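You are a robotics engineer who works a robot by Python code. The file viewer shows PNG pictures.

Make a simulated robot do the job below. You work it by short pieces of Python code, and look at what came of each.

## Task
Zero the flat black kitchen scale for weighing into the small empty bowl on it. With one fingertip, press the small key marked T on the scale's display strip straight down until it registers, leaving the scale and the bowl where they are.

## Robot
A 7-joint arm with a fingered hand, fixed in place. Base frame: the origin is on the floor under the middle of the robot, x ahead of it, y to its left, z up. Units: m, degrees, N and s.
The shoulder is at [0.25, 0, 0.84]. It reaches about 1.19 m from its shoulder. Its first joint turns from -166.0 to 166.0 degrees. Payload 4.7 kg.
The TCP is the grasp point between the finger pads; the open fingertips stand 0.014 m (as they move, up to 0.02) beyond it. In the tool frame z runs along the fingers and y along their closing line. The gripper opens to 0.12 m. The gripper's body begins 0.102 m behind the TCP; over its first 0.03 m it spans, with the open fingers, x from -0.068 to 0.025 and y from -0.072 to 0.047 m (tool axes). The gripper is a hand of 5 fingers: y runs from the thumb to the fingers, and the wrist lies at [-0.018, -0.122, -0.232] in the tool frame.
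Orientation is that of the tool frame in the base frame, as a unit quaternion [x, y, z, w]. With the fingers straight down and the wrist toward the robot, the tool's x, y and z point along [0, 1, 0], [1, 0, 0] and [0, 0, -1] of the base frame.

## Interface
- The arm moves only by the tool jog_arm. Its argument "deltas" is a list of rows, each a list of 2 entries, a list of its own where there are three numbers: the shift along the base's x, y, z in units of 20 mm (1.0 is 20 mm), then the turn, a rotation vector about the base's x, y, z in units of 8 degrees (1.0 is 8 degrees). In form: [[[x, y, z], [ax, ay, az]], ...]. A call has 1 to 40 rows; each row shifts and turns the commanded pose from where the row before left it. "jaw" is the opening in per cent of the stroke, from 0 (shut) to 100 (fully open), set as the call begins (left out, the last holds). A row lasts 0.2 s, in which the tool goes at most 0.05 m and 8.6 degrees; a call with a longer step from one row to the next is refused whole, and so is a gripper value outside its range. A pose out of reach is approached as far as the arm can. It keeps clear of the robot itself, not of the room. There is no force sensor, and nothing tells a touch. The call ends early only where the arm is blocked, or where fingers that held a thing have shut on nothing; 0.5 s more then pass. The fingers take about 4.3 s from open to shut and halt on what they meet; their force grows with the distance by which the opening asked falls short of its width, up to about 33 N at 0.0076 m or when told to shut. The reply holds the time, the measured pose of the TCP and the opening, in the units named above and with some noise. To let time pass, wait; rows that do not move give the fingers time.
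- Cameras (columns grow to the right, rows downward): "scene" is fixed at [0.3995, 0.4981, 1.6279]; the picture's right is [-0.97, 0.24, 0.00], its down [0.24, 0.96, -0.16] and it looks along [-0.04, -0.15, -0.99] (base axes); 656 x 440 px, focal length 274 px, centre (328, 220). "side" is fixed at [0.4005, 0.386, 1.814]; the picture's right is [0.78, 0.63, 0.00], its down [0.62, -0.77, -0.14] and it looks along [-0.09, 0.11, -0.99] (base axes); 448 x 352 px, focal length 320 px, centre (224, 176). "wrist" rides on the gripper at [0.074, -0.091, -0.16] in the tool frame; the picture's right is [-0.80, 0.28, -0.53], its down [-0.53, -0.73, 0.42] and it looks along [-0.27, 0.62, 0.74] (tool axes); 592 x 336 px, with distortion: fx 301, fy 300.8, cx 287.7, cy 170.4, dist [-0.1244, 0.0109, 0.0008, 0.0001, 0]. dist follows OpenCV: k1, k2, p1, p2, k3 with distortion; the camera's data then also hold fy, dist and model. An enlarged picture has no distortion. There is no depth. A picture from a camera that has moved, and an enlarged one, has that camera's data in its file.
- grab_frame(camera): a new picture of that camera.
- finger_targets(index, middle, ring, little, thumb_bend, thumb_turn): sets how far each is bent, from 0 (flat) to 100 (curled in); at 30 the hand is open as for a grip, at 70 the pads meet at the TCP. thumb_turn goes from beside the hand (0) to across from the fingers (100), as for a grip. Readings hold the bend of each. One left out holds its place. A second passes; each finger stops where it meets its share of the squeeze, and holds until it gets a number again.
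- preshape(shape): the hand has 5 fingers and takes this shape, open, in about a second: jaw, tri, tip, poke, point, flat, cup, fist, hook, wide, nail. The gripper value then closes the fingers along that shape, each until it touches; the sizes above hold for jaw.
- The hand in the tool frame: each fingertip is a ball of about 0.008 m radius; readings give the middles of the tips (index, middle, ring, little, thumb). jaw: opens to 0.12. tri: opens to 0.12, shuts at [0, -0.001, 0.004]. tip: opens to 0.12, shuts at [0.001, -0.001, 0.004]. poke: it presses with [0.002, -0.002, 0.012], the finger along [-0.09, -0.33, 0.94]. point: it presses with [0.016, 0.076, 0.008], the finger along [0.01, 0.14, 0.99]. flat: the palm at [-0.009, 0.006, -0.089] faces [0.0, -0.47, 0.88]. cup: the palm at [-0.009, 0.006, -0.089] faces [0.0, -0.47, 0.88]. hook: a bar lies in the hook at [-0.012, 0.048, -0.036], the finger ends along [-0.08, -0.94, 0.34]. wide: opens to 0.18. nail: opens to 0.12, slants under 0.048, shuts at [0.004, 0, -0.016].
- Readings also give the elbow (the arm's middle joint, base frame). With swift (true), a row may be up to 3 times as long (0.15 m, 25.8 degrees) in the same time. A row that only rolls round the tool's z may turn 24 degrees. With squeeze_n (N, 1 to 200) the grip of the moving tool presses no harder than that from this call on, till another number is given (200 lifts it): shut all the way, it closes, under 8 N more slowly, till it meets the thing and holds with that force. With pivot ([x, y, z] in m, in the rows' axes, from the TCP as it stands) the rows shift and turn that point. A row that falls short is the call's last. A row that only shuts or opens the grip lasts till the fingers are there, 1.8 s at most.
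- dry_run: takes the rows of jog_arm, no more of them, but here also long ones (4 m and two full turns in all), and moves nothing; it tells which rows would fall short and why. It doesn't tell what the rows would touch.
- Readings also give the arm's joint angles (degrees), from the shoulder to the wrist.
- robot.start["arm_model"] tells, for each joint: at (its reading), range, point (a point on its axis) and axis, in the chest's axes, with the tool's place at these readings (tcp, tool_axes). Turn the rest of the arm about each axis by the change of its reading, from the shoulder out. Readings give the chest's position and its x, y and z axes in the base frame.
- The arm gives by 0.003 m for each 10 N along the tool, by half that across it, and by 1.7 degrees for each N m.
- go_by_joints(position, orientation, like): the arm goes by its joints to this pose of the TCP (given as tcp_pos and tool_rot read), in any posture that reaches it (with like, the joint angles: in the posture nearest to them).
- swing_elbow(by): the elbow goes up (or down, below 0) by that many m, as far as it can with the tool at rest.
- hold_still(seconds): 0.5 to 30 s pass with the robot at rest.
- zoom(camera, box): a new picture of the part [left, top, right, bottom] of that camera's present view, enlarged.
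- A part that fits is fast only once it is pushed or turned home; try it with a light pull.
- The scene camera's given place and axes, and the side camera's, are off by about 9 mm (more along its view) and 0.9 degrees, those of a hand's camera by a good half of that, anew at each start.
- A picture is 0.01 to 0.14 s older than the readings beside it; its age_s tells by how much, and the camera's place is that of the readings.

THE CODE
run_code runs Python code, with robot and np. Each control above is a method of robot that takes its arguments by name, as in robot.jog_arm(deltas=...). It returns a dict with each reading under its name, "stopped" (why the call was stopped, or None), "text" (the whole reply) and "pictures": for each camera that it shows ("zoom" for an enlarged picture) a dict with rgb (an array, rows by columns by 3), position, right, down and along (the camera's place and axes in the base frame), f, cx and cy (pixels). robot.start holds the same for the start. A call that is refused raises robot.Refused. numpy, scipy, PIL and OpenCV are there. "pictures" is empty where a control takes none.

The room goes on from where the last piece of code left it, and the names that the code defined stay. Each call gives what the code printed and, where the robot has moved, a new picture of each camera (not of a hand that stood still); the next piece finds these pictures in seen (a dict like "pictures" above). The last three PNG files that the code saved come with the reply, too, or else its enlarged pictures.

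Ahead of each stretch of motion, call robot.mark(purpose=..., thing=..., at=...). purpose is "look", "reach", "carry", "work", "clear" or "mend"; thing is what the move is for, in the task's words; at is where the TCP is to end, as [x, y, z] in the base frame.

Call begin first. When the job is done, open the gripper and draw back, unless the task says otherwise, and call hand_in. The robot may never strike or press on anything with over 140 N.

Request:
begin()

```text
The code runs in /workdir/runs/start0.
clock: 0.0
tcp_pos: [0.4865, 0.2139, 1.1457]
tool_rot: [0.707, 0.707, 0.0, 0.0]
width: 0.1198
shape: jaw
bend: [30.0, 30.0, 30.0, 30.0, 30.0, 97.0]
fingertips: [[0.0069, 0.0679, 0.0036], [-0.0122, 0.0686, 0.0048], [-0.0331, 0.0694, 0.0], [-0.0515, 0.0671, -0.0222], [0.0006, -0.0693, 0.0027]]
joint angles: [-59.8, -32.9, 8.2, 107.7, -32.1, 78.3, 61.1]
elbow: [0.1483, -0.1697, 1.2811]
chest position: [0.2489, 0.0003, 0.8389]
chest axes: [[1.0, 0.0, -0.0001], [0.0, 1.0, 0.0], [0.0001, 0.0, 1.0]]
at 0 s; pictures: scene, wrist, side
```

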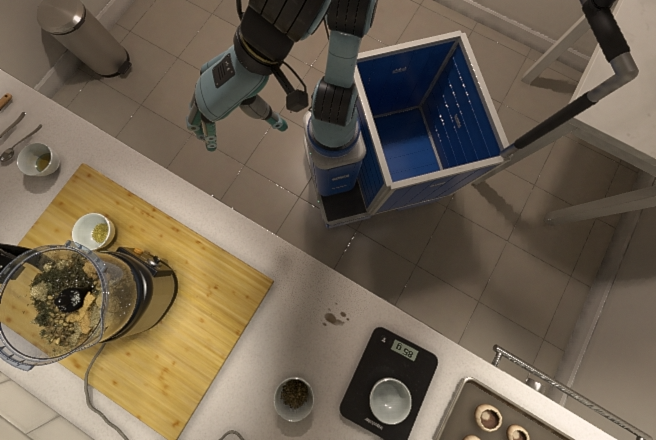

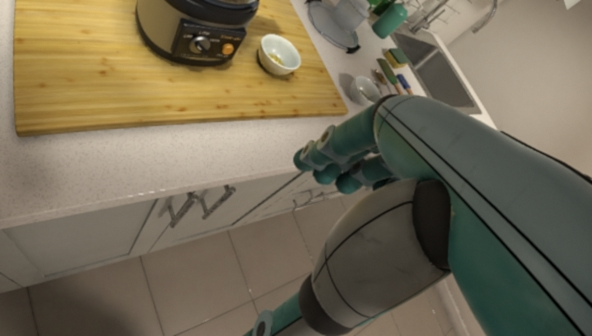

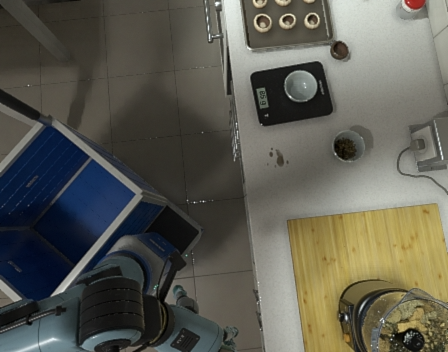

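```python
from PIL import Image
print(robot.start.keys())
print(robot.start['arm_model'])
z1=robot.zoom(camera='scene',box=[335,320,445,440])
z2=robot.zoom(camera='side',box=[242,52,342,132])
for z in (z1,z2):
    print(z['text'])
    print({k:(v if k!='rgb' else v.shape) for k,v in z['pictures']['zoom'].items()})
```

```text
dict_keys(['stopped', 'text', 'clock', 'tcp_pos', 'tool_rot', 'width', 'shape', 'bend', 'fingertips', 'joint angles', 'elbow', 'chest position', 'chest axes', 'pictures', 'arm_model'])
{'at': [-59.79, -32.94, 8.19, 107.7, -32.09, 78.31, 61.14], 'range': [[-164.0, 164.0], [-84.0, 118.0], [-26.0, 95.0], [2.0, 147.0], [-164.0, 164.0], [-115.0, 115.0], [-172.0, 172.0]], 'point': [[-0.0001, 0.0, -0.1599], [-0.0001, 0.0, 0.0001], [-0.0668, -0.1146, 0.2047], [-0.0987, -0.1694, 0.4439], [-0.0323, -0.0553, 0.5031], [0.1146, 0.1969, 0.5392], [0.1567, 0.1969, 0.4833]], 'axis': [[0.0001, 0.0, -1.0], [-0.8642, 0.5032, -0.0001], [-0.8642, 0.5032, -0.0001], [-0.8642, 0.5032, -0.0001], [0.4994, 0.8576, 0.1228], [-0.6993, 0.4827, -0.5272], [0.6021, 0.0001, -0.7984]], 'slides': [False, False, False, False, False, False, False], 'tcp': [0.2371, 0.2148, 0.3069], 'tool_axes': [[0.0, 1.0, 0.0001], [1.0, 0.0, 0.0003], [0.0003, 0.0001, -1.0]]}
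3.67 times; it has an f, cx and cy of its own
{'position': array([0.3995, 0.4981, 1.6279]), 'right': array([-0.9696,  0.2449,  0.    ]), 'down': array([ 0.2418,  0.9575, -0.1572]), 'along': array([-0.0385, -0.1524, -0.9876]), 'f': 1004.2, 'cx': 100.7, 'cy': -366.7, 'age_s': 0.031, 'rgb': (440, 656, 3)}
4.40 times; it has an f, cx and cy of its own
{'position': array([0.4005, 0.386 , 1.814 ]), 'right': array([0.7759, 0.6309, 0.    ]), 'down': array([ 0.6248, -0.7684, -0.1387]), 'along': array([-0.0875,  0.1076, -0.9903]), 'f': 1407.6, 'cx': -75.2, 'cy': 545.6, 'age_s': 0.048, 'rgb': (352, 448, 3)}
at 0 s; pictures: 002_zoom.png, 003_zoom.png
```

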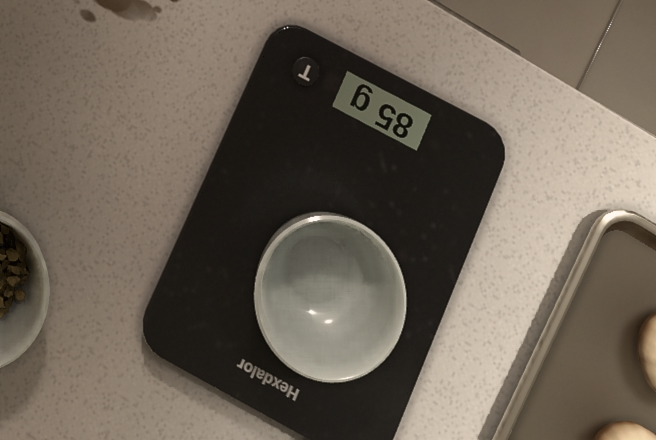

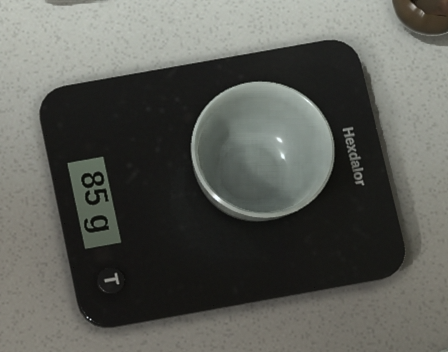

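```python
def ray(p,u,v):
    d=np.array(p['right'])*(u-p['cx'])/p['f']+np.array(p['down'])*(v-p['cy'])/p.get('fy',p['f'])+np.array(p['along'])
    return np.array(p['position']),d/np.linalg.norm(d)
def tri(rs):
    A=np.zeros((3,3));b=np.zeros(3)
    for o,d in rs:
        M=np.eye(3)-np.outer(d,d);A+=M;b+=M@o
    x=np.linalg.solve(A,b)
    return x,[float(np.linalg.norm(np.cross(x-o,d))) for o,d in rs]
def atz(r,z):
    o,d=r;return o+d*(z-o[2])/d[2]
P1=z1['pictures']['zoom'];P2=z2['pictures']['zoom']
for n,a,b in [('T',(306,71),(111,279)),('d1',(347,71),(86,248)),('d2',(432,113),(67,163)),('d3',(417,150),(103,157)),('d4',(333,107),(121,242))]:
    r1=ray(P1,*a);r2=ray(P2,*b)
    print(n,tri([r1,r2]))
    for z in (.85,.9,.95): print('  ',z,atz(r1,z),atz(r2,z))
za=robot.zoom(camera='scene',box=[365,322,425,372])
zb=robot.zoom(camera='side',box=[245,82,295,132])
zw=robot.zoom(camera='wrist',box=[0,0,592,336])
print({k:(v if k!='rgb' else v.shape) for k,v in robot.start['pictures']['wrist'].items()})
print({k:(v if k!='rgb' else v.shape) for k,v in zw['pictures']['zoom'].items()})
```

```text
T (array([0.28053945, 0.78088226, 0.68153227]), [0.0013400199182386498, 0.0013400199182386752])
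   0.85 [0.30276463 0.73012723 0.85      ] [0.29730339 0.72258138 0.85      ]
   0.9 [0.30898235 0.71521354 0.9       ] [0.30265591 0.70512384 0.9       ]
   0.95 [0.31520008 0.70029985 0.95      ] [0.30800843 0.6876663  0.95      ]
d1 (array([0.24664667, 0.78878308, 0.68329052]), [2.3140605832238602e-05, 2.3140605832182732e-05])
   0.85 [0.27360598 0.73749208 0.85      ] [0.26934797 0.72938672 0.85      ]
   0.9 [0.2816979 0.722105  0.9      ] [0.27615046 0.71157621 0.9       ]
   0.95 [0.28978981 0.70671793 0.95      ] [0.28295295 0.69376569 0.95      ]
d2 (array([0.19000919, 0.83160277, 0.70314494]), [0.0026600236780871945, 0.002660023678087335])
   0.85 [0.22171092 0.78049967 0.85      ] [0.21941529 0.77074427 0.85      ]
   0.9 [0.23313843 0.76234826 0.9       ] [0.22880765 0.75078865 0.9       ]
   0.95 [0.24456593 0.74419684 0.95      ] [0.23820001 0.73083304 0.95      ]
d3 (array([0.20044544, 0.877904  , 0.64868982]), [0.003155170223808001, 0.0031551702238079597])
   0.85 [0.23970525 0.80199031 0.85      ] [0.23669997 0.79063861 0.85      ]
   0.9 [0.24997616 0.78245758 0.9       ] [0.24519582 0.76965113 0.9       ]
   0.95 [0.26024706 0.76292484 0.95      ] [0.25369168 0.74866365 0.95      ]
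d4 (array([0.25697442, 0.83967604, 0.60843647]), [0.0003189115944491799, 0.000318911594449079])
   0.85 [0.2905289  0.75886897 0.85      ] [0.28595935 0.74863221 0.85      ]
   0.9 [0.29753309 0.74210789 0.9       ] [0.29190026 0.72982348 0.9       ]
   0.95 [0.30453727 0.7253468  0.95      ] [0.29784116 0.71101476 0.95      ]
{'position': array([0.3974, 0.2894, 1.3059]), 'right': array([ 0.2784, -0.8037,  0.5258]), 'down': array([-0.7323, -0.5319, -0.4253]), 'along': array([ 0.6216, -0.2667, -0.7366]), 'f': 301.0, 'cx': 287.7, 'cy': 170.4, 'fy': 300.8, 'dist': array([-1.244e-01,  1.090e-02,  8.000e-04,  1.000e-04,  0.000e+00]), 'model': 'radial', 'age_s': 0.024, 'rgb': (336, 592, 3)}
{'position': array([0.3974, 0.2894, 1.3059]), 'right': array([ 0.2784, -0.8037,  0.5258]), 'down': array([-0.7323, -0.5319, -0.4253]), 'along': array([ 0.6216, -0.2667, -0.7366]), 'f': 233.5, 'cx': 283.6, 'cy': 171.1, 'age_s': 0.024, 'rgb': (335, 592, 3)}
at 0 s; pictures: 004_zoom.png, 005_zoom.png, 006_zoom.png
```

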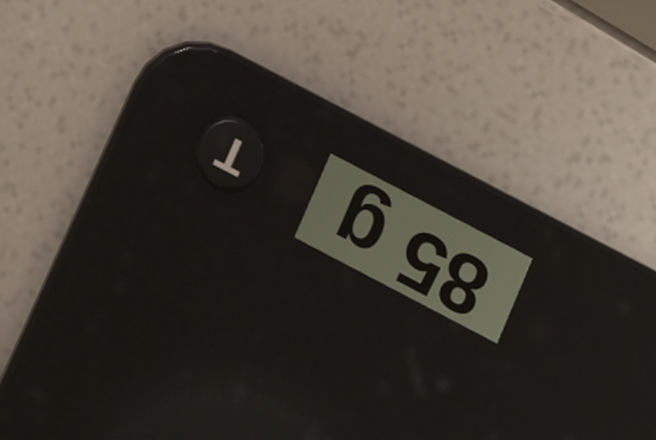

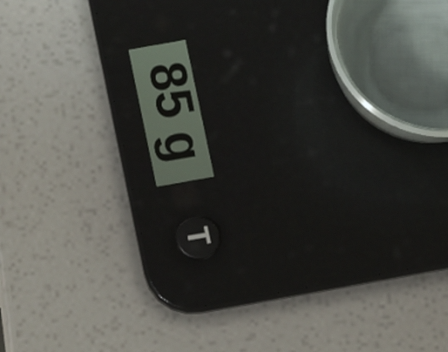

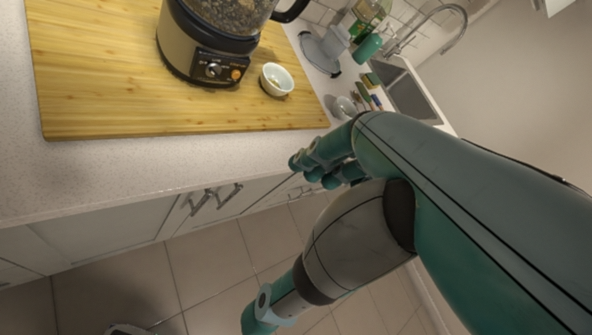

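```python
import cv2
def wray(p,u,v):
    if 'dist' in p:
        K=np.array([[p['f'],0,p['cx']],[0,p['fy'],p['cy']],[0,0,1]])
        x,y=cv2.undistortPointsIter(np.array([[[u,v]]],float),K,np.array(p['dist']),None,None,(3,100,1e-9))[0,0]
        d=p['right']*x+p['down']*y+p['along']
        return np.array(p['position']),d/np.linalg.norm(d)
    return ray(p,u,v)
S=robot.start['pictures']
r=[wray(S['scene'],272.5,282),wray(S['side'],287.5,220),wray(S['wrist'],16,131.5)]
print(tri(r),tri([r[0],r[2]]),tri([r[1],r[2]]))
r=[wray(S['scene'],82,163),wray(S['wrist'],347.5,110)]
print(tri(r))
za=robot.zoom(camera='scene',box=[220,240,330,320])
zb=robot.zoom(camera='side',box=[240,190,330,260])
zc=robot.zoom(camera='wrist',box=[0,90,140,170])
```

```text
(array([0.54587365, 0.50498866, 0.89646194]), [0.0066325617893913036, 0.007465410694631712, 0.0012269532702409722]) (array([0.55193968, 0.50918687, 0.88743021]), [0.0015254920701058949, 0.0015254920701059645]) (array([0.53942722, 0.49851551, 0.91055914]), [0.002781075334643283, 0.0027810753346430104])
(array([0.98478269, 0.06606434, 0.91593059]), [0.00500793202489356, 0.005007932024893458])
at 0 s; pictures: 007_zoom.png, 008_zoom.png, 009_zoom.png
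```

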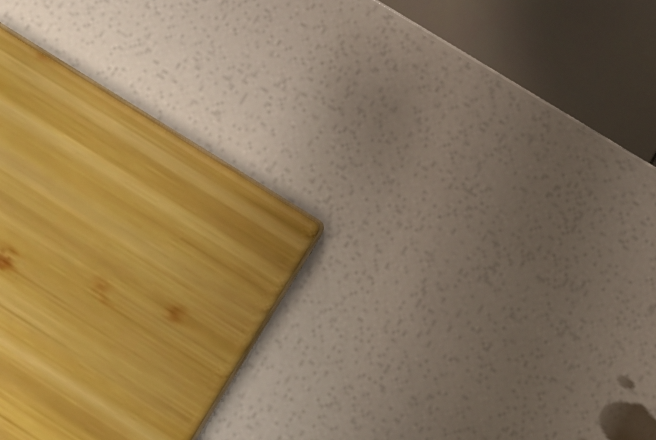

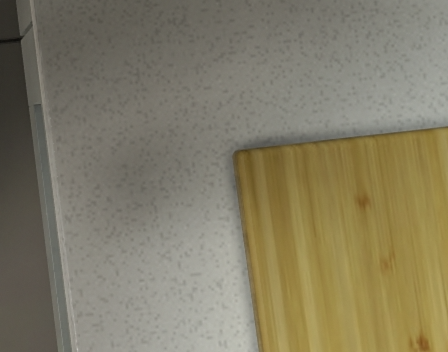

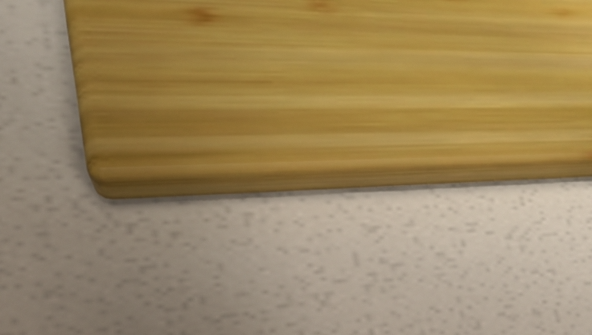

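```python
from scipy.spatial.transform import Rotation as Rot
def rows(dp,rv,n,smooth=True):
    t=np.linspace(0,1,n+1)
    s=(1-np.cos(np.pi*t))/2 if smooth else t
    return [[(np.array(dp)*d/0.02).tolist(),(np.array(rv)*d/8).tolist()] for d in np.diff(s)]
p0=np.array(robot.start['tcp_pos'])
print('bowl',atz(ray(P1,330,298),0.955),atz(ray(P1,320,213),0.955))
hover=np.array([0.307,0.708,0.985])
mid=np.array([0.340,0.618,1.04])
R1=rows(mid-p0,[0,0,55],15)
R2=rows(hover-mid,[0,0,15],6)
R3=rows([0,0,-0.08],[0,0,0],4)
print(robot.dry_run(deltas=R1+R2+R3)['text'])
```

```text
bowl [0.33795379 0.82929955 0.955     ] [0.33044781 0.78129031 0.955     ]
every row is in reach
fingertips at the last pose, as now bent (base frame): [[0.324, 0.775, 0.902], [0.343, 0.768, 0.901], [0.362, 0.763, 0.906], [0.379, 0.754, 0.928], [0.284, 0.644, 0.903]]
at 0 s; pictures: scene, wrist, side
```

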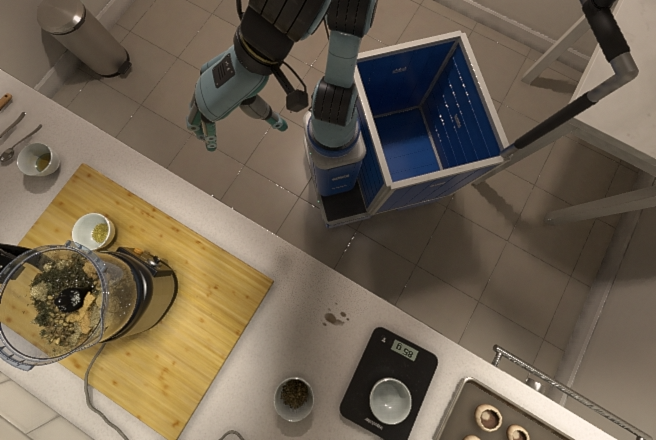

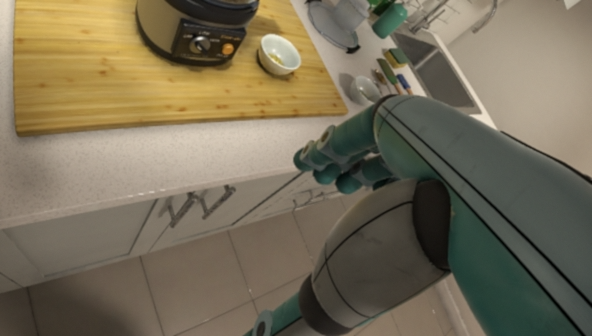

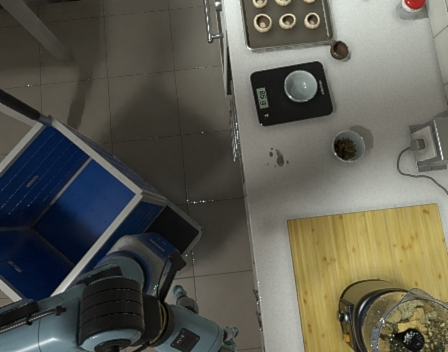

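```python
robot.mark(purpose='reach',thing="the key marked T on the kitchen scale",at=hover.tolist())
a=robot.preshape(shape='poke');print(a['text'])
m1=robot.jog_arm(deltas=R1);print(m1['text'])
```

```text
clock: 1.6
tcp_pos: [0.4864, 0.2139, 1.1459]
tool_rot: [0.708, 0.707, 0.0, 0.0]
width: 0.0
shape: poke
bend: [65.0, 90.0, 93.0, 93.0, 0.0, 10.0]
fingertips: [[0.0012, 0.0089, 0.0057], [-0.0109, -0.0036, -0.0504], [-0.0302, -0.0093, -0.0628], [-0.0452, -0.0102, -0.068], [0.0453, 0.0448, -0.0355]]
joint angles: [-59.8, -32.9, 8.2, 107.7, -32.1, 78.4, 61.2]
elbow: [0.1483, -0.1697, 1.2811]
chest position: [0.2489, 0.0003, 0.8389]
chest axes: [[1.0, 0.0, -0.0001], [0.0, 1.0, 0.0], [0.0001, 0.0, 1.0]]
clock: 5.1
tcp_pos: [0.3394, 0.6179, 1.0398]
tool_rot: [0.301, 0.954, 0.0, 0.0]
width: 0.0
shape: poke
bend: [71.0, 93.0, 95.0, 96.0, 100.0, 100.0]
fingertips: [[0.0033, 0.0002, 0.0043], [-0.0108, -0.0039, -0.0565], [-0.0302, -0.0091, -0.0665], [-0.0439, -0.0104, -0.073], [0.0076, -0.0036, -0.0492]]
joint angles: [-86.1, -3.3, 14.9, 89.3, -24.4, 49.0, 42.4]
elbow: [0.2561, 0.0764, 1.3138]
joints allow a turn about the tool's z of: [100.0, -150.0]
chest position: [0.2489, 0.0004, 0.8389]
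chest axes: [[1.0, 0.0, -0.0001], [0.0, 1.0, -0.0001], [0.0001, 0.0001, 1.0]]
at 5 s; pictures: scene, wrist, side
```

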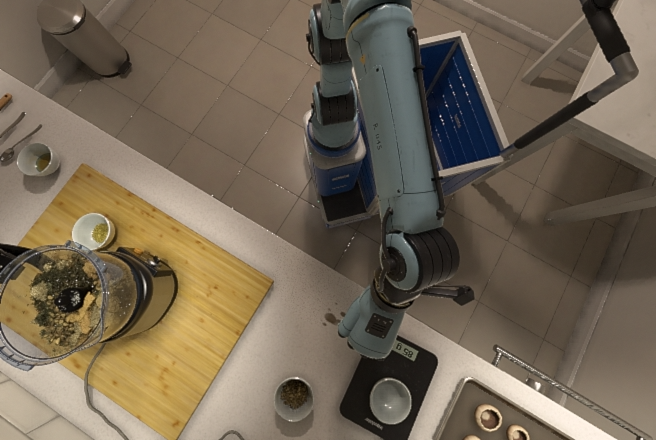

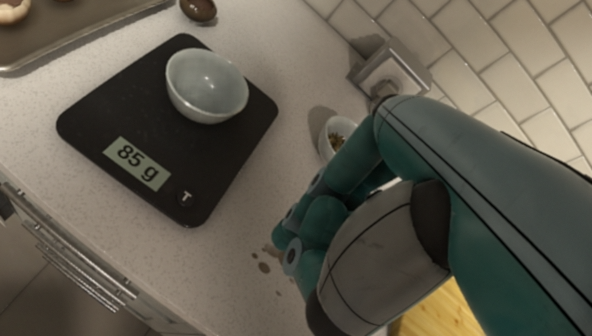

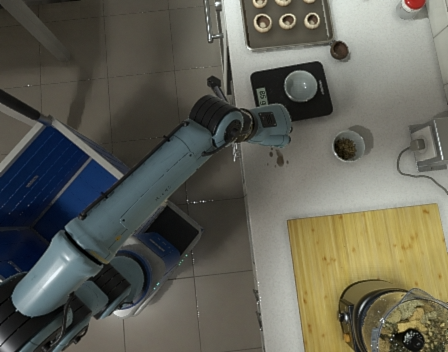

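```python
W1=seen['wrist']
W1z=robot.zoom(camera='wrist',box=[85,130,245,230])['pictures']['zoom']
W1f=robot.zoom(camera='wrist',box=[235,205,335,265])['pictures']['zoom']
for p in (W1,W1z,W1f): print({k:(v if k!='rgb' else v.shape) for k,v in p.items()})
r=wray(W1,186,198.5)
print(tri([r,ray(P1,306,71)]),tri([r,ray(P2,111,279)]))
def proj(p,X):
    d=np.array(X)-p['position']
    x,y,z=d@p['right'],d@p['down'],d@p['along']
    if 'dist' in p:
        K=np.array([[p['f'],0,p['cx']],[0,p['fy'],p['cy']],[0,0,1]])
        return cv2.projectPoints(np.array([[x,y,z]]),np.zeros(3),np.zeros(3),K,np.array(p['dist']))[0][0,0]
    return np.array([p['cx']+p['f']*x/z,p['cy']+p['f']*y/z])
def tipw(m,i=0): return np.array(m['tcp_pos'])+Rot.from_quat(m['tool_rot']).apply(m['fingertips'][i])
print(proj(W1,tipw(m1)),proj(W1f,tipw(m1)),W1f['f']*0.008/np.linalg.norm(tipw(m1)-W1f['position']))
```

```text
{'position': array([0.2287, 0.5878, 1.2024]), 'right': array([ 0.8183, -0.2331,  0.5254]), 'down': array([ 0.0134, -0.9061, -0.4228]), 'along': array([ 0.5746,  0.3529, -0.7384]), 'f': 301.0, 'cx': 287.7, 'cy': 170.4, 'fy': 300.8, 'dist': array([-1.244e-01,  1.090e-02,  8.000e-04,  1.000e-04,  0.000e+00]), 'model': 'radial', 'age_s': 0.04, 'rgb': (336, 592, 3)}
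{'position': array([0.2287, 0.5878, 1.2024]), 'right': array([ 0.8183, -0.2331,  0.5254]), 'down': array([ 0.0134, -0.9061, -0.4228]), 'along': array([ 0.5746,  0.3529, -0.7384]), 'f': 940.8, 'cx': 702.1, 'cy': 135.3, 'age_s': 0.04, 'rgb': (335, 592, 3)}
{'position': array([0.2287, 0.5878, 1.2024]), 'right': array([ 0.8183, -0.2331,  0.5254]), 'down': array([ 0.0134, -0.9061, -0.4228]), 'along': array([ 0.5746,  0.3529, -0.7384]), 'f': 1636.0, 'cx': 310.9, 'cy': -188.3, 'age_s': 0.04, 'rgb': (335, 592, 3)}
(array([0.31370559, 0.69816512, 0.92470252]), [0.009368818482941693, 0.009368818482941459]) (array([0.3078504 , 0.68479806, 0.94611549]), [0.0039901030829192306, 0.003990103082919167])
[277.48185141 235.60324679] [255.03646912 168.29377884] 64.97226127504732
at 5 s; pictures: 015_zoom.png, 016_zoom.png
```

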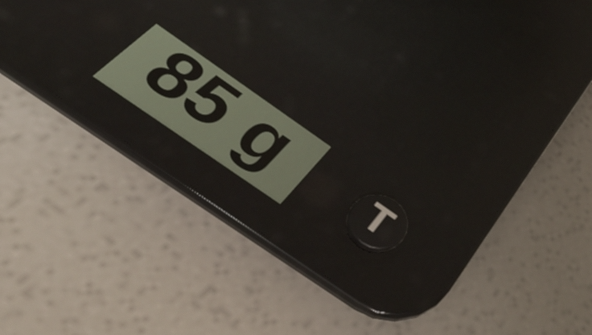

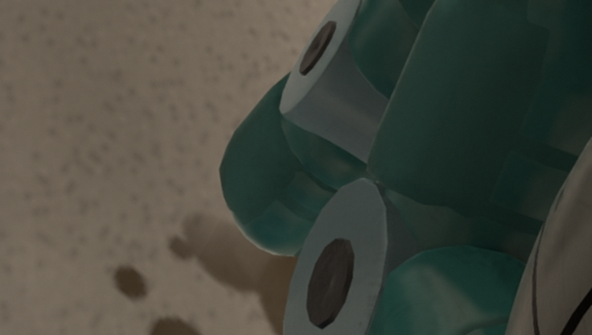

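```python
dist_=np.linalg.norm(tipw(m1)-W1f['position'])
off=-(W1f['right']*35+W1f['down']*17)/W1f['f']*dist_
o,d=ray(W1z,379,220)
for z in (.9,.91,.92,.93): print(z,atz((o,d),z),atz((o+off,d),z))
```

```text
0.9 [0.32185516 0.69884221 0.9       ] [0.31787575 0.70123695 0.9       ]
0.91 [0.31877463 0.69517018 0.91      ] [0.31479522 0.69756492 0.91      ]
0.92 [0.3156941  0.69149815 0.92      ] [0.31171469 0.69389289 0.92      ]
0.93 [0.31261357 0.68782612 0.93      ] [0.30863416 0.69022086 0.93      ]
at 5 s; pictures: none, as the robot has not moved
```

```python
hover=np.array([0.315,0.694,0.985])
robot.mark(purpose='reach',thing="the key marked T on the kitchen scale",at=hover.tolist())
m2=robot.jog_arm(deltas=rows(hover-mid,[0,0,10],6));print(m2['text'])
cmd=hover.copy()
```

```text
clock: 6.8
tcp_pos: [0.3169, 0.6949, 0.9857]
tool_rot: [0.218, 0.976, 0.0, 0.0]
width: 0.0
shape: poke
bend: [71.0, 93.0, 95.0, 96.0, 100.0, 100.0]
fingertips: [[0.0033, 0.0002, 0.0043], [-0.0108, -0.0039, -0.0565], [-0.0302, -0.0091, -0.0665], [-0.0439, -0.0104, -0.073], [0.0076, -0.0036, -0.0492]]
joint angles: [-87.0, 5.0, 16.3, 84.5, -20.2, 41.1, 33.6]
elbow: [0.2568, 0.1489, 1.2916]
joints allow a turn about the tool's z of: [110.0, -140.0]
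chest position: [0.2489, 0.0004, 0.8389]
chest axes: [[1.0, -0.0001, -0.0001], [0.0001, 1.0, -0.0002], [0.0001, 0.0002, 1.0]]
at 7 s; pictures: scene, wrist, side
```

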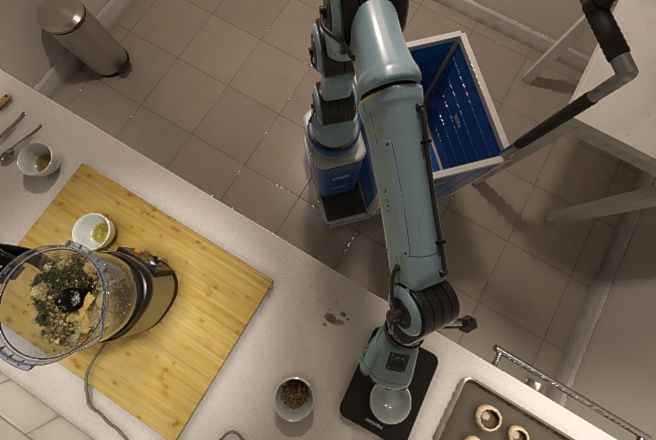

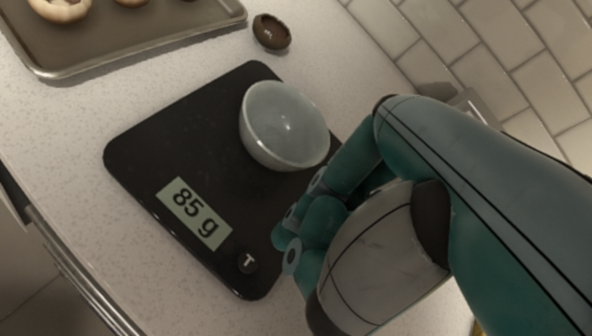

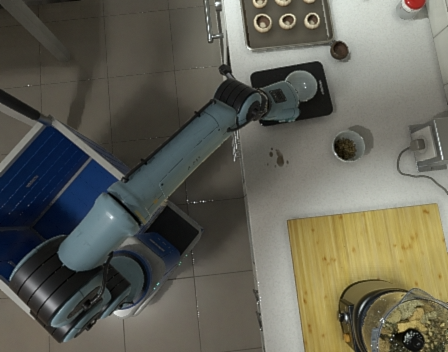

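```python
W2=seen['wrist']
q=robot.zoom(camera='wrist',box=[140,170,320,290]);W2z=q['pictures']['zoom'];print(q['text'],q.keys())
W2f=robot.zoom(camera='wrist',box=[215,215,315,285])['pictures']['zoom']
for p in (W2,W2z,W2f): print({k:(v if k!='rgb' else v.shape) for k,v in p.items()})
```

```text
2.64 times; it has an f, cx and cy of its own dict_keys(['stopped', 'text', '2.64 times; it has an f, cx and cy of its own', 'pictures'])
{'position': array([0.2113, 0.6436, 1.1455]), 'right': array([ 0.847 , -0.0892,  0.5241]), 'down': array([ 0.1699, -0.8887, -0.4258]), 'along': array([ 0.5037,  0.4498, -0.7376]), 'f': 301.0, 'cx': 287.7, 'cy': 170.4, 'fy': 300.8, 'dist': array([-1.244e-01,  1.090e-02,  8.000e-04,  1.000e-04,  0.000e+00]), 'model': 'radial', 'age_s': 0.038, 'rgb': (336, 592, 3)}
{'position': array([0.2113, 0.6436, 1.1455]), 'right': array([ 0.847 , -0.0892,  0.5241]), 'down': array([ 0.1699, -0.8887, -0.4258]), 'along': array([ 0.5037,  0.4498, -0.7376]), 'f': 795.6, 'cx': 458.3, 'cy': 1.0, 'age_s': 0.038, 'rgb': (335, 592, 3)}
{'position': array([0.2113, 0.6436, 1.1455]), 'right': array([ 0.847 , -0.0892,  0.5241]), 'down': array([ 0.1699, -0.8887, -0.4258]), 'along': array([ 0.5037,  0.4498, -0.7376]), 'f': 1382.4, 'cx': 403.4, 'cy': -205.5, 'age_s': 0.038, 'rgb': (335, 592, 3)}
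at 7 s; pictures: 019_zoom.png, 020_zoom.png
```

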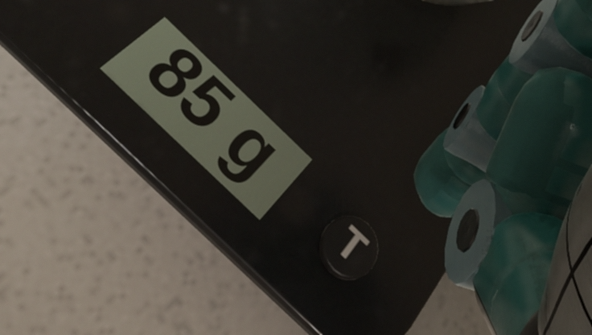

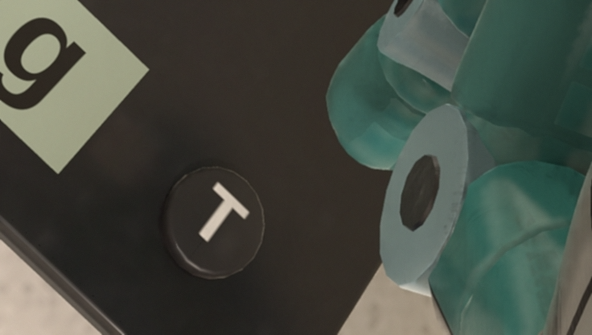

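```python
from scipy.optimize import least_squares
obs={ # name: list of (cam, pic, uv)
 'd1':[('w',W1z,(281,204)),('w',W2z,(260.5,220)),('s',P1,(347,71)),('d',P2,(86,248))],
 'd2':[('w',W1z,(93,76)),('w',W2z,(100,68.5)),('s',P1,(432,113)),('d',P2,(67,163))],
 'd3':[('w',W1z,(156,23.5)),('w',W2z,(164.5,17)),('s',P1,(417,150)),('d',P2,(103,157))],
 'd4':[('w',W1z,(331,147)),('w',W2z,(312.5,159.5)),('s',P1,(333,107)),('d',P2,(121,242))],
 'Tfoot':[('w',W1z,(371,230.5)),('w',W2z,(343.5,255.5))],
 'T':[('w',W1z,(379,220.5)),('w',W2z,(351,245)),('s',P1,(306,71)),('d',P2,(111,279))],
 'b1':[('s',S['scene'],(273,282)),('d',S['side'],(287.5,220)),('w',S['wrist'],(16,131.5))],
}
for k,v in obs.items():
    if k!='b1': print(k,tri([wray(p,*uv) for c,p,uv in v if c=='w']))
def adj(p,e):
    M=np.array([p['right'],p['down'],p['along']]).T
    M2=M@Rot.from_rotvec(e[3:]).as_matrix()
    q=dict(p);q['position']=p['position']+M@e[:3];q['right'],q['down'],q['along']=M2.T
    return q
names=list(obs)
def res(x):
    E={'w':x[:6],'s':x[6:12],'d':x[12:18]};X=x[18:].reshape(-1,3);r=[]
    for n,P in zip(names,X):
        for c,p,uv in obs[n]:
            r+=list((proj(adj(p,E[c]),P)-uv)/(p['f']*0.003))
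    r+=list((proj(adj(W1f,E['w']),tipw(m1))-(288,183))/10)
    r+=list(E['w'][:3]/0.004)+list(E['w'][3:]/np.radians(.4))
    for c in 'sd': r+=list(E[c][:3]/np.array([.007,.007,.012]))+list(E[c][3:]/np.radians(.7))
    r+=list((X[:4,2]-X[:4,2].mean())/0.0003)
    return np.array(r)
x0=np.concatenate([np.zeros(18)]+[tri([wray(p,*uv) for c,p,uv in obs[n]])[0] for n in names])
s=least_squares(res,x0)
C=np.sqrt(np.diag(np.linalg.inv(s.jac.T@s.jac)))
np.set_printoptions(precision=4,suppress=True)
print(s.cost,s.x[:18].reshape(3,6))
for n,P,c in zip(names,s.x[18:].reshape(-1,3),C[18:].reshape(-1,3)): print(n,P,c)
# the TCP now, from the camera's place
Rn=Rot.from_quat(m2['tool_rot']);R1_=Rot.from_quat(m1['tool_rot']);R0=Rot.from_quat(robot.start['tool_rot'])
ct=R0.inv().apply(S['wrist']['position']-p0);print(ct, R1_.inv().apply(W1['position']-np.array(m1['tcp_pos'])), Rn.inv().apply(W2['position']-np.array(m2['tcp_pos'])))
print(tipw(m2))
g=robot.grab_frame(camera='wrist');print(g['text'],{k:(v if k!='rgb' else v.shape) for k,v in g['pictures']['wrist'].items()})
```

```text
d1 (array([0.2848799 , 0.69282952, 0.93246087]), [9.103684803585787e-05, 9.103684803588838e-05])
d2 (array([0.23971514, 0.7295638 , 0.93635804]), [0.00013665908269379245, 0.00013665908269371594])
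d3 (array([0.25485571, 0.7475817 , 0.93573041]), [0.00024308735617670462, 0.00024308735617663692])
d4 (array([0.30016484, 0.71082428, 0.93230615]), [0.0001502375795063517, 0.0001502375795063769])
Tfoot (array([0.30910833, 0.68365092, 0.93251821]), [4.7333967667536035e-05, 4.733396766748116e-05])
T (array([0.31180031, 0.68674214, 0.93213614]), [0.00017742132556977959, 0.00017742132556973792])
3.0454633110139246 [[-0.003  -0.0017  0.0015 -0.0013 -0.0029 -0.0047]
 [ 0.0012 -0.0047  0.0115  0.0127  0.0016 -0.0011]
 [-0.0003  0.0013  0.0023 -0.0039 -0.0012 -0.0003]]
d1 [0.2823 0.6945 0.9309] [0.0027 0.002  0.0053]
d2 [0.2374 0.7326 0.9309] [0.0023 0.0025 0.0053]
d3 [0.2526 0.7506 0.9309] [0.0025 0.0027 0.0053]
d4 [0.2973 0.7125 0.9309] [0.0029 0.0022 0.0053]
Tfoot [0.3066 0.6855 0.9307] [0.0033 0.0021 0.0064]
T [0.3086 0.6882 0.9317] [0.0029 0.0019 0.0052]
b1 [0.5368 0.4943 0.9193] [0.0044 0.0035 0.0098]
[ 0.0755 -0.0891 -0.1602] [ 0.0734 -0.0882 -0.1626] [ 0.0737 -0.0914 -0.1598]
[0.314  0.6965 0.9814]
taken {'position': array([0.2113, 0.6436, 1.1455]), 'right': array([ 0.847 , -0.0892,  0.5241]), 'down': array([ 0.1699, -0.8887, -0.4258]), 'along': array([ 0.5037,  0.4498, -0.7376]), 'f': 301.0, 'cx': 287.7, 'cy': 170.4, 'fy': 300.8, 'dist': array([-0.1244,  0.0109,  0.0008,  0.0001,  0.    ]), 'model': 'radial', 'age_s': 0.038, 'rgb': (336, 592, 3)}
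at 7 s; pictures: none, as the robot has not moved
```

```python
am=robot.start['arm_model']
def fk(m):
    q=np.array(m['joint angles']);p=np.array(am['tcp']);Rm=np.array(am['tool_axes']).T
    for i in range(6,-1,-1):
        Ri=Rot.from_rotvec(np.radians(q[i]-am['at'][i])*np.array(am['axis'][i])).as_matrix()
        p=Ri@(p-am['point'][i])+am['point'][i];Rm=Ri@Rm
    A=np.array(m['chest axes']).T
    return A@p+m['chest position'],A@Rm
for m,W in ((robot.start,S['wrist']),(m1,W1),(m2,W2)):
    p,Rm=fk(m);print(p,m['tcp_pos'],Rm.T@(W['position']-p), W['position']-Rot.from_quat(m['tool_rot']).apply([0.074,-0.091,-0.16]))
ctn=np.array([0.074,-0.0905,-0.160])
def fixpos(p,m,w=1.0):
    q=dict(p);q['position']=w*(np.array(m['tcp_pos'])+Rot.from_quat(m['tool_rot']).apply(ctn))+(1-w)*p['position'];return q
for w in (0,.5,1):
    print(w)
    for k,v in obs.items():
        if k!='b1': print(' ',k,tri([wray(fixpos(v[0][1],m1,w),*v[0][2]),wray(fixpos(v[1][1],m2,w),*v[1][2])]))
```

```text
[0.4862 0.2153 1.1455] [0.4865, 0.2139, 1.1457] [ 0.074  -0.0887 -0.1605] [0.4884 0.2154 1.1459]
[0.3393 0.6189 1.0402] [0.3394, 0.6179, 1.0398] [ 0.0726 -0.0891 -0.1622] [0.3415 0.6199 1.0424]
[0.315  0.6951 0.9842] [0.3169, 0.6949, 0.9857] [ 0.0719 -0.0909 -0.1612] [0.317  0.6945 0.9855]
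0
  d1 (array([0.2849, 0.6928, 0.9325]), [9.103684803585787e-05, 9.103684803588838e-05])
  d2 (array([0.2397, 0.7296, 0.9364]), [0.00013665908269379245, 0.00013665908269371594])
  d3 (array([0.2549, 0.7476, 0.9357]), [0.00024308735617670462, 0.00024308735617663692])
  d4 (array([0.3002, 0.7108, 0.9323]), [0.0001502375795063517, 0.0001502375795063769])
  Tfoot (array([0.3091, 0.6837, 0.9325]), [4.7333967667536035e-05, 4.733396766748116e-05])
  T (array([0.3118, 0.6867, 0.9321]), [0.00017742132556977959, 0.00017742132556973792])
0.5
  d1 (array([0.2849, 0.6931, 0.9304]), [0.000886526299735079, 0.0008865262997350249])
  d2 (array([0.2397, 0.7313, 0.9318]), [0.0008134736093434458, 0.0008134736093437612])
  d3 (array([0.2547, 0.7484, 0.9333]), [0.0007656647826898333, 0.0007656647826899296])
  d4 (array([0.2999, 0.7109, 0.9311]), [0.000863089292730123, 0.0008630892927302252])
  Tfoot (array([0.309 , 0.6836, 0.9312]), [0.0009498948301090746, 0.000949894830109234])
  T (array([0.3116, 0.6867, 0.9309]), [0.0008246521382461234, 0.0008246521382463468])
1
  d1 (array([0.2849, 0.6934, 0.9282]), [0.0018640894475059296, 0.0018640894475059466])
  d2 (array([0.2396, 0.733 , 0.9272]), [0.0017636063013809359, 0.0017636063013808957])
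  d3 (array([0.2546, 0.7493, 0.9308]), [0.0017744169215564596, 0.0017744169215563356])
  d4 (array([0.2997, 0.7109, 0.93  ]), [0.0018764161649667255, 0.0018764161649666396])
  Tfoot (array([0.3088, 0.6836, 0.93  ]), [0.0019471236278857443, 0.0019471236278857944])
  T (array([0.3115, 0.6867, 0.9297]), [0.0018267256020621453, 0.001826725602062211])
at 7 s; pictures: none, as the robot has not moved
```

```python
print(proj(W2f,tipw(m2)),proj(adj(W2f,s.x[:6]),tipw(m2)))
pre=np.array([0.3108,0.6875,0.956])
robot.mark(purpose='reach',thing="the key marked T on the kitchen scale",at=pre.tolist())
m3=robot.jog_arm(deltas=rows(pre-cmd,[0,0,0],4));print(m3['text'])
cmd=pre.copy()
W3z=robot.zoom(camera='wrist',box=[140,160,320,280])['pictures']['zoom']
W3f=robot.zoom(camera='wrist',box=[215,215,315,285])['pictures']['zoom']
for p in (W3z,W3f): print({k:(v if k!='rgb' else v.shape) for k,v in p.items()})
```

```text
[377.1221  78.0963] [401.1096  90.2893]
clock: 8.0
tcp_pos: [0.311, 0.6876, 0.9567]
tool_rot: [0.218, 0.976, 0.001, -0.001]
width: 0.0
shape: poke
bend: [71.0, 93.0, 95.0, 96.0, 100.0, 100.0]
fingertips: [[0.0033, 0.0002, 0.0043], [-0.0108, -0.0039, -0.0565], [-0.0302, -0.0091, -0.0665], [-0.0439, -0.0104, -0.073], [0.0076, -0.0036, -0.0492]]
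joint angles: [-87.4, 3.8, 18.4, 87.2, -22.1, 37.6, 36.3]
elbow: [0.2581, 0.1491, 1.2903]
joints allow a turn about the tool's z of: [120.0, -150.0]
chest position: [0.2489, 0.0004, 0.8389]
chest axes: [[1.0, 0.0, -0.0001], [0.0, 1.0, -0.0002], [0.0001, 0.0002, 1.0]]
{'position': array([0.2075, 0.6386, 1.1168]), 'right': array([ 0.8463, -0.0928,  0.5245]), 'down': array([ 0.167 , -0.8887, -0.4269]), 'along': array([ 0.5058,  0.4489, -0.7367]), 'f': 799.0, 'cx': 458.3, 'cy': 28.7, 'age_s': 0.025, 'rgb': (335, 592, 3)}
{'position': array([0.2075, 0.6386, 1.1168]), 'right': array([ 0.8463, -0.0928,  0.5245]), 'down': array([ 0.167 , -0.8887, -0.4269]), 'along': array([ 0.5058,  0.4489, -0.7367]), 'f': 1382.4, 'cx': 403.4, 'cy': -205.5, 'age_s': 0.025, 'rgb': (335, 592, 3)}
at 8 s; pictures: scene, wrist, side, 023_zoom.png, 024_zoom.png
```

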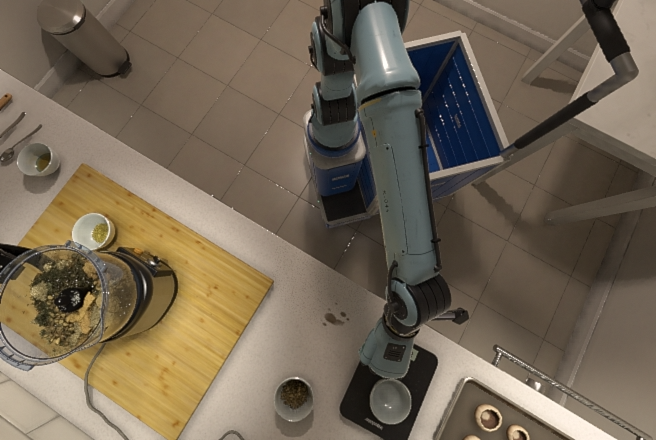

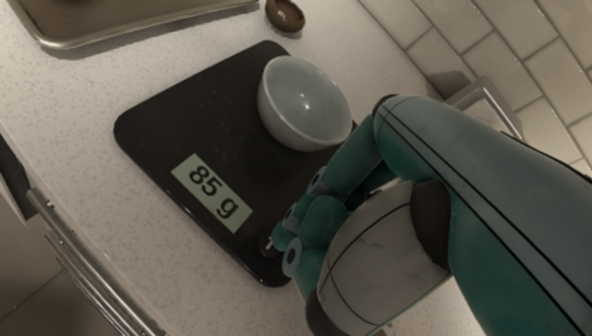

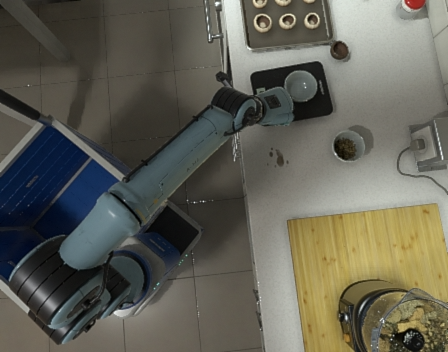

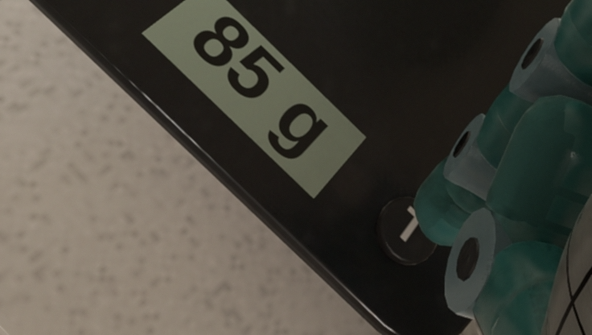

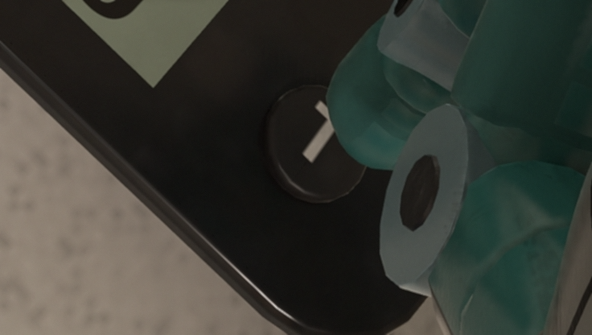

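```python
obs2={
 'd1':[(0,W1z,(281,204)),(1,W2z,(260.5,220)),(2,W3z,(314,198.5))],
 'd2':[(0,W1z,(93,76)),(1,W2z,(100,68.5)),(2,W3z,(142,34))],
 'd3':[(0,W1z,(156,23.5)),(1,W2z,(164.5,17))],
 'd4':[(0,W1z,(331,147)),(1,W2z,(312.5,159.5)),(2,W3z,(366,137))],
 'Tfoot':[(0,W1z,(371,230.5)),(1,W2f,(203,237.5)),(2,W3f,(307,158.5))],
 'T':[(0,W1z,(379,220.5)),(1,W2f,(216.5,219.5)),(2,W3f,(321.5,139.5))],
}
ms=[m1,m2,m3];n2=list(obs2)
def res2(x):
    e=x[:6];D=x[6:24].reshape(3,6);X=x[24:].reshape(-1,3);r=[]
    for n,P in zip(n2,X):
        for i,p,uv in obs2[n]:
            r+=list((proj(adj(adj(fixpos(p,ms[i],.6),D[i]),e),P)-uv)/1.2)
    r+=list((proj(adj(fixpos(W3f,m3),e),tipw(m3))-(390,103))/8)
    r+=list(e[:3]/0.004)+list(e[3:]/np.radians(.4))
    r+=list(D[:,:3].ravel()/0.0008)+list(D[:,3:].ravel()/np.radians(.15))
    r+=list((X[:4,2]-X[:4,2].mean())/0.0003)+[(X[4,2]-X[5,2])/0.0002]
    return np.array(r)
x0=np.concatenate([np.zeros(24),s.x[18:36]])
s2=least_squares(res2,x0);C=np.sqrt(np.diag(np.linalg.inv(s2.jac.T@s2.jac)))
print(s2.cost,s2.x[:24].reshape(4,6))
for n,P,c in zip(n2,s2.x[24:].reshape(-1,3),C[24:].reshape(-1,3)): print(n,P,c)
print('tip',tipw(m3))
```

```text
1.699070158626359 [[-0.0026 -0.0026  0.0005  0.0015  0.0015  0.0019]
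 [ 0.0003 -0.0001  0.0003  0.0005  0.0013 -0.0001]
 [-0.0002  0.0001 -0.0002 -0.0004 -0.0005  0.    ]
 [-0.0001 -0.     -0.     -0.     -0.0004  0.0004]]
d1 [0.284  0.6975 0.9268] [0.003  0.0022 0.0058]
d2 [0.2384 0.7368 0.9268] [0.0026 0.0028 0.0058]
d3 [0.254  0.7552 0.9268] [0.0027 0.0031 0.0058]
d4 [0.2996 0.7158 0.9268] [0.0032 0.0024 0.0058]
Tfoot [0.308  0.6876 0.9286] [0.0031 0.0019 0.0053]
T [0.3106 0.6906 0.9287] [0.0031 0.002  0.0053]
tip [0.3081 0.6892 0.9524]
at 8 s; pictures: none, as the robot has not moved
```

```python
tgt=cmd.copy();tgt[2]=0.9390
robot.mark(purpose='work',thing="the key marked T on the kitchen scale",at=tgt.tolist())
m4=robot.jog_arm(deltas=rows(tgt-cmd,[0,0,0],6));print(m4['text'])
cmd=tgt.copy()
W4z=robot.zoom(camera='wrist',box=[150,130,330,270])['pictures']['zoom']
W4f=robot.zoom(camera='wrist',box=[225,195,325,265])['pictures']['zoom']
for p in (W4z,W4f): print({k:(v if k!='rgb' else v.shape) for k,v in p.items()})
```

```text
clock: 9.8
tcp_pos: [0.3107, 0.6896, 0.9411]
tool_rot: [0.218, 0.976, 0.003, -0.002]
width: 0.0
shape: poke
bend: [71.0, 93.0, 95.0, 96.0, 100.0, 100.0]
fingertips: [[0.0034, 0.0005, 0.0027], [-0.0108, -0.0039, -0.0565], [-0.0302, -0.0091, -0.0665], [-0.0439, -0.0104, -0.073], [0.0076, -0.0036, -0.0492]]
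joint angles: [-87.4, 3.8, 19.4, 88.0, -23.1, 35.9, 37.6]
elbow: [0.2538, 0.1499, 1.2915]
joints allow a turn about the tool's z of: [120.0, -160.0]
chest position: [0.2488, 0.0004, 0.8389]
chest axes: [[1.0, 0.0, 0.0], [0.0, 1.0, 0.0], [0.0, 0.0, 1.0]]
{'position': array([0.2074, 0.638 , 1.1008]), 'right': array([ 0.8467, -0.0912,  0.5243]), 'down': array([ 0.1696, -0.8876, -0.4284]), 'along': array([ 0.5044,  0.4515, -0.736 ]), 'f': 691.7, 'cx': 411.6, 'cy': 95.7, 'age_s': 0.031, 'rgb': (335, 592, 3)}
{'position': array([0.2074, 0.638 , 1.1008]), 'right': array([ 0.8467, -0.0912,  0.5243]), 'down': array([ 0.1696, -0.8876, -0.4284]), 'along': array([ 0.5044,  0.4515, -0.736 ]), 'f': 1405.5, 'cx': 356.7, 'cy': -115.2, 'age_s': 0.031, 'rgb': (335, 592, 3)}
at 10 s; pictures: scene, wrist, side, 027_zoom.png, 028_zoom.png
```

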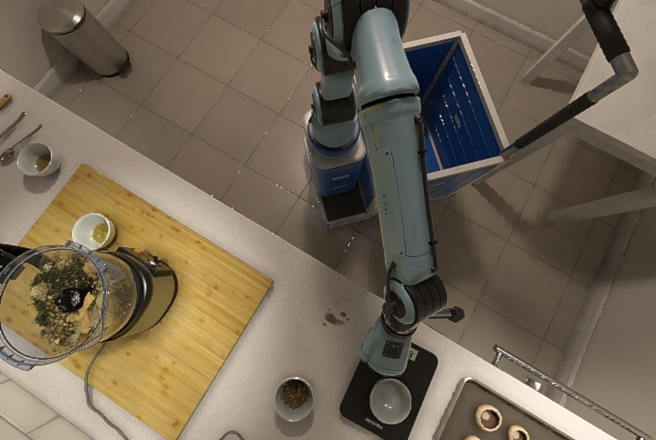

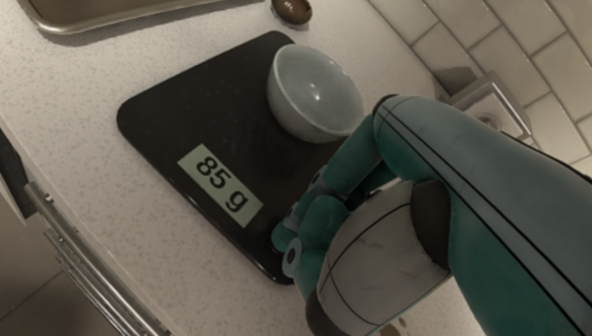

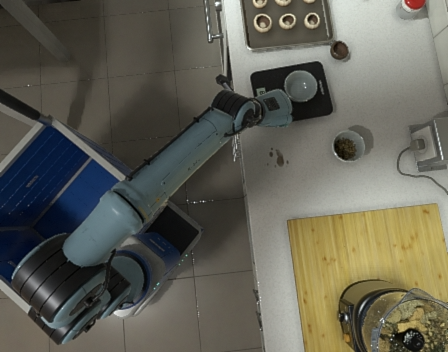

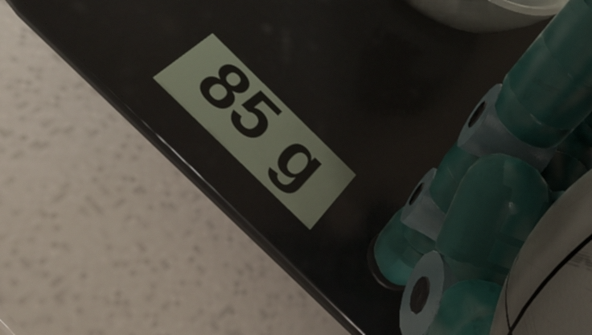

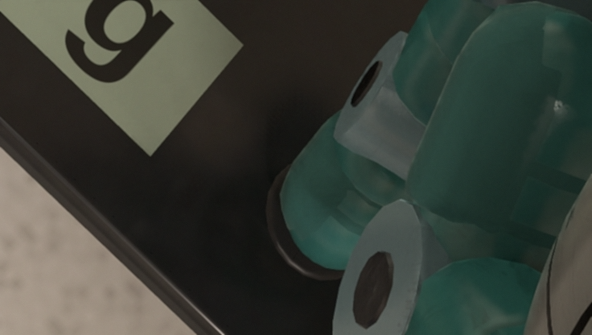

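```python
def crop(p,c,r=90,g=2.5):
    a=np.clip(p['rgb'].astype(float)*g,0,255).astype(np.uint8)
    return Image.fromarray(a).crop((c[0]-r,c[1]-r,c[0]+r,c[1]+r)).resize((540,540),Image.BICUBIC)
im=Image.new('RGB',(1080,540));im.paste(crop(W3f,(318,143)),(0,0));im.paste(crop(W4f,(322,218)),(540,0));im.save('cmp.png')
print(tipw(m4))
```

```text
[0.3078 0.6915 0.9384]
at 10 s; pictures: cmp.png
```

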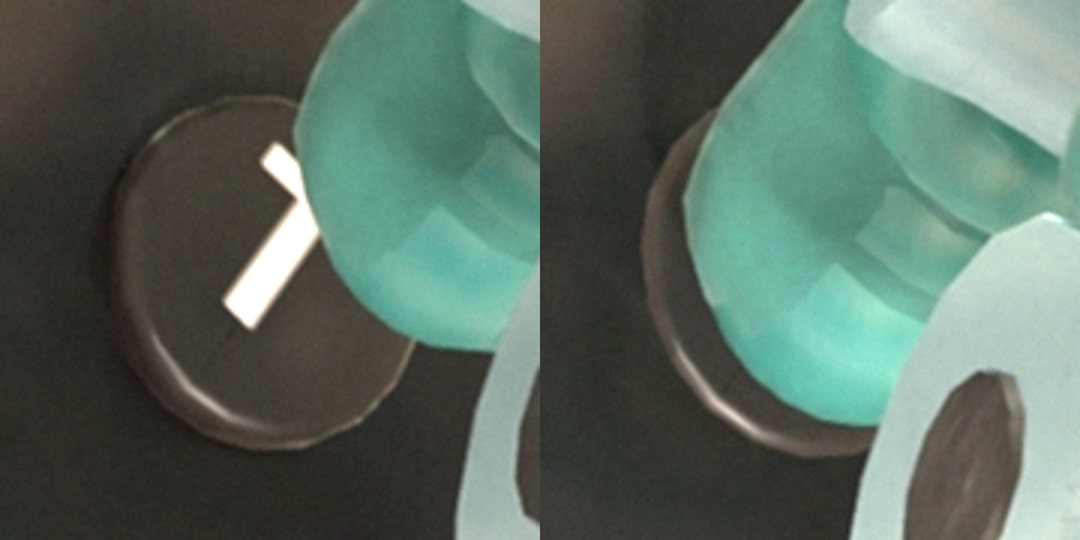

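```python
tgt=cmd.copy();tgt[2]=0.9368
robot.mark(purpose='work',thing="the key marked T on the kitchen scale",at=tgt.tolist())
m5=robot.jog_arm(deltas=rows(tgt-cmd,[0,0,0],1));print(m5['text'])
cmd=tgt.copy()
W5z=robot.zoom(camera='wrist',box=[150,130,330,270])['pictures']['zoom']
W5f=robot.zoom(camera='wrist',box=[225,195,325,265])['pictures']['zoom']
print(tipw(m5))
im=Image.new('RGB',(1080,540));im.paste(crop(W4f,(322,218)),(0,0));im.paste(crop(W5f,(322,218)),(540,0));im.save('cmp.png')
Image.fromarray(W5z['rgb']).save('disp.png')
```

```text
clock: 10.4
tcp_pos: [0.3113, 0.6885, 0.9403]
tool_rot: [0.218, 0.976, 0.003, -0.002]
width: 0.0
shape: poke
bend: [71.0, 93.0, 95.0, 96.0, 100.0, 100.0]
fingertips: [[0.0034, -0.001, 0.003], [-0.0108, -0.0039, -0.0565], [-0.0302, -0.0091, -0.0665], [-0.0439, -0.0104, -0.073], [0.0076, -0.0036, -0.0492]]
joint angles: [-87.4, 3.8, 19.5, 88.1, -23.2, 35.8, 37.7]
elbow: [0.2552, 0.1517, 1.2929]
joints allow a turn about the tool's z of: [120.0, -160.0]
chest position: [0.2488, 0.0003, 0.8389]
chest axes: [[1.0, 0.0, 0.0], [0.0, 1.0, 0.0], [0.0, 0.0, 1.0]]
[0.3078 0.6891 0.9373]
at 10 s; pictures: scene, wrist, side, cmp.png, disp.png
```

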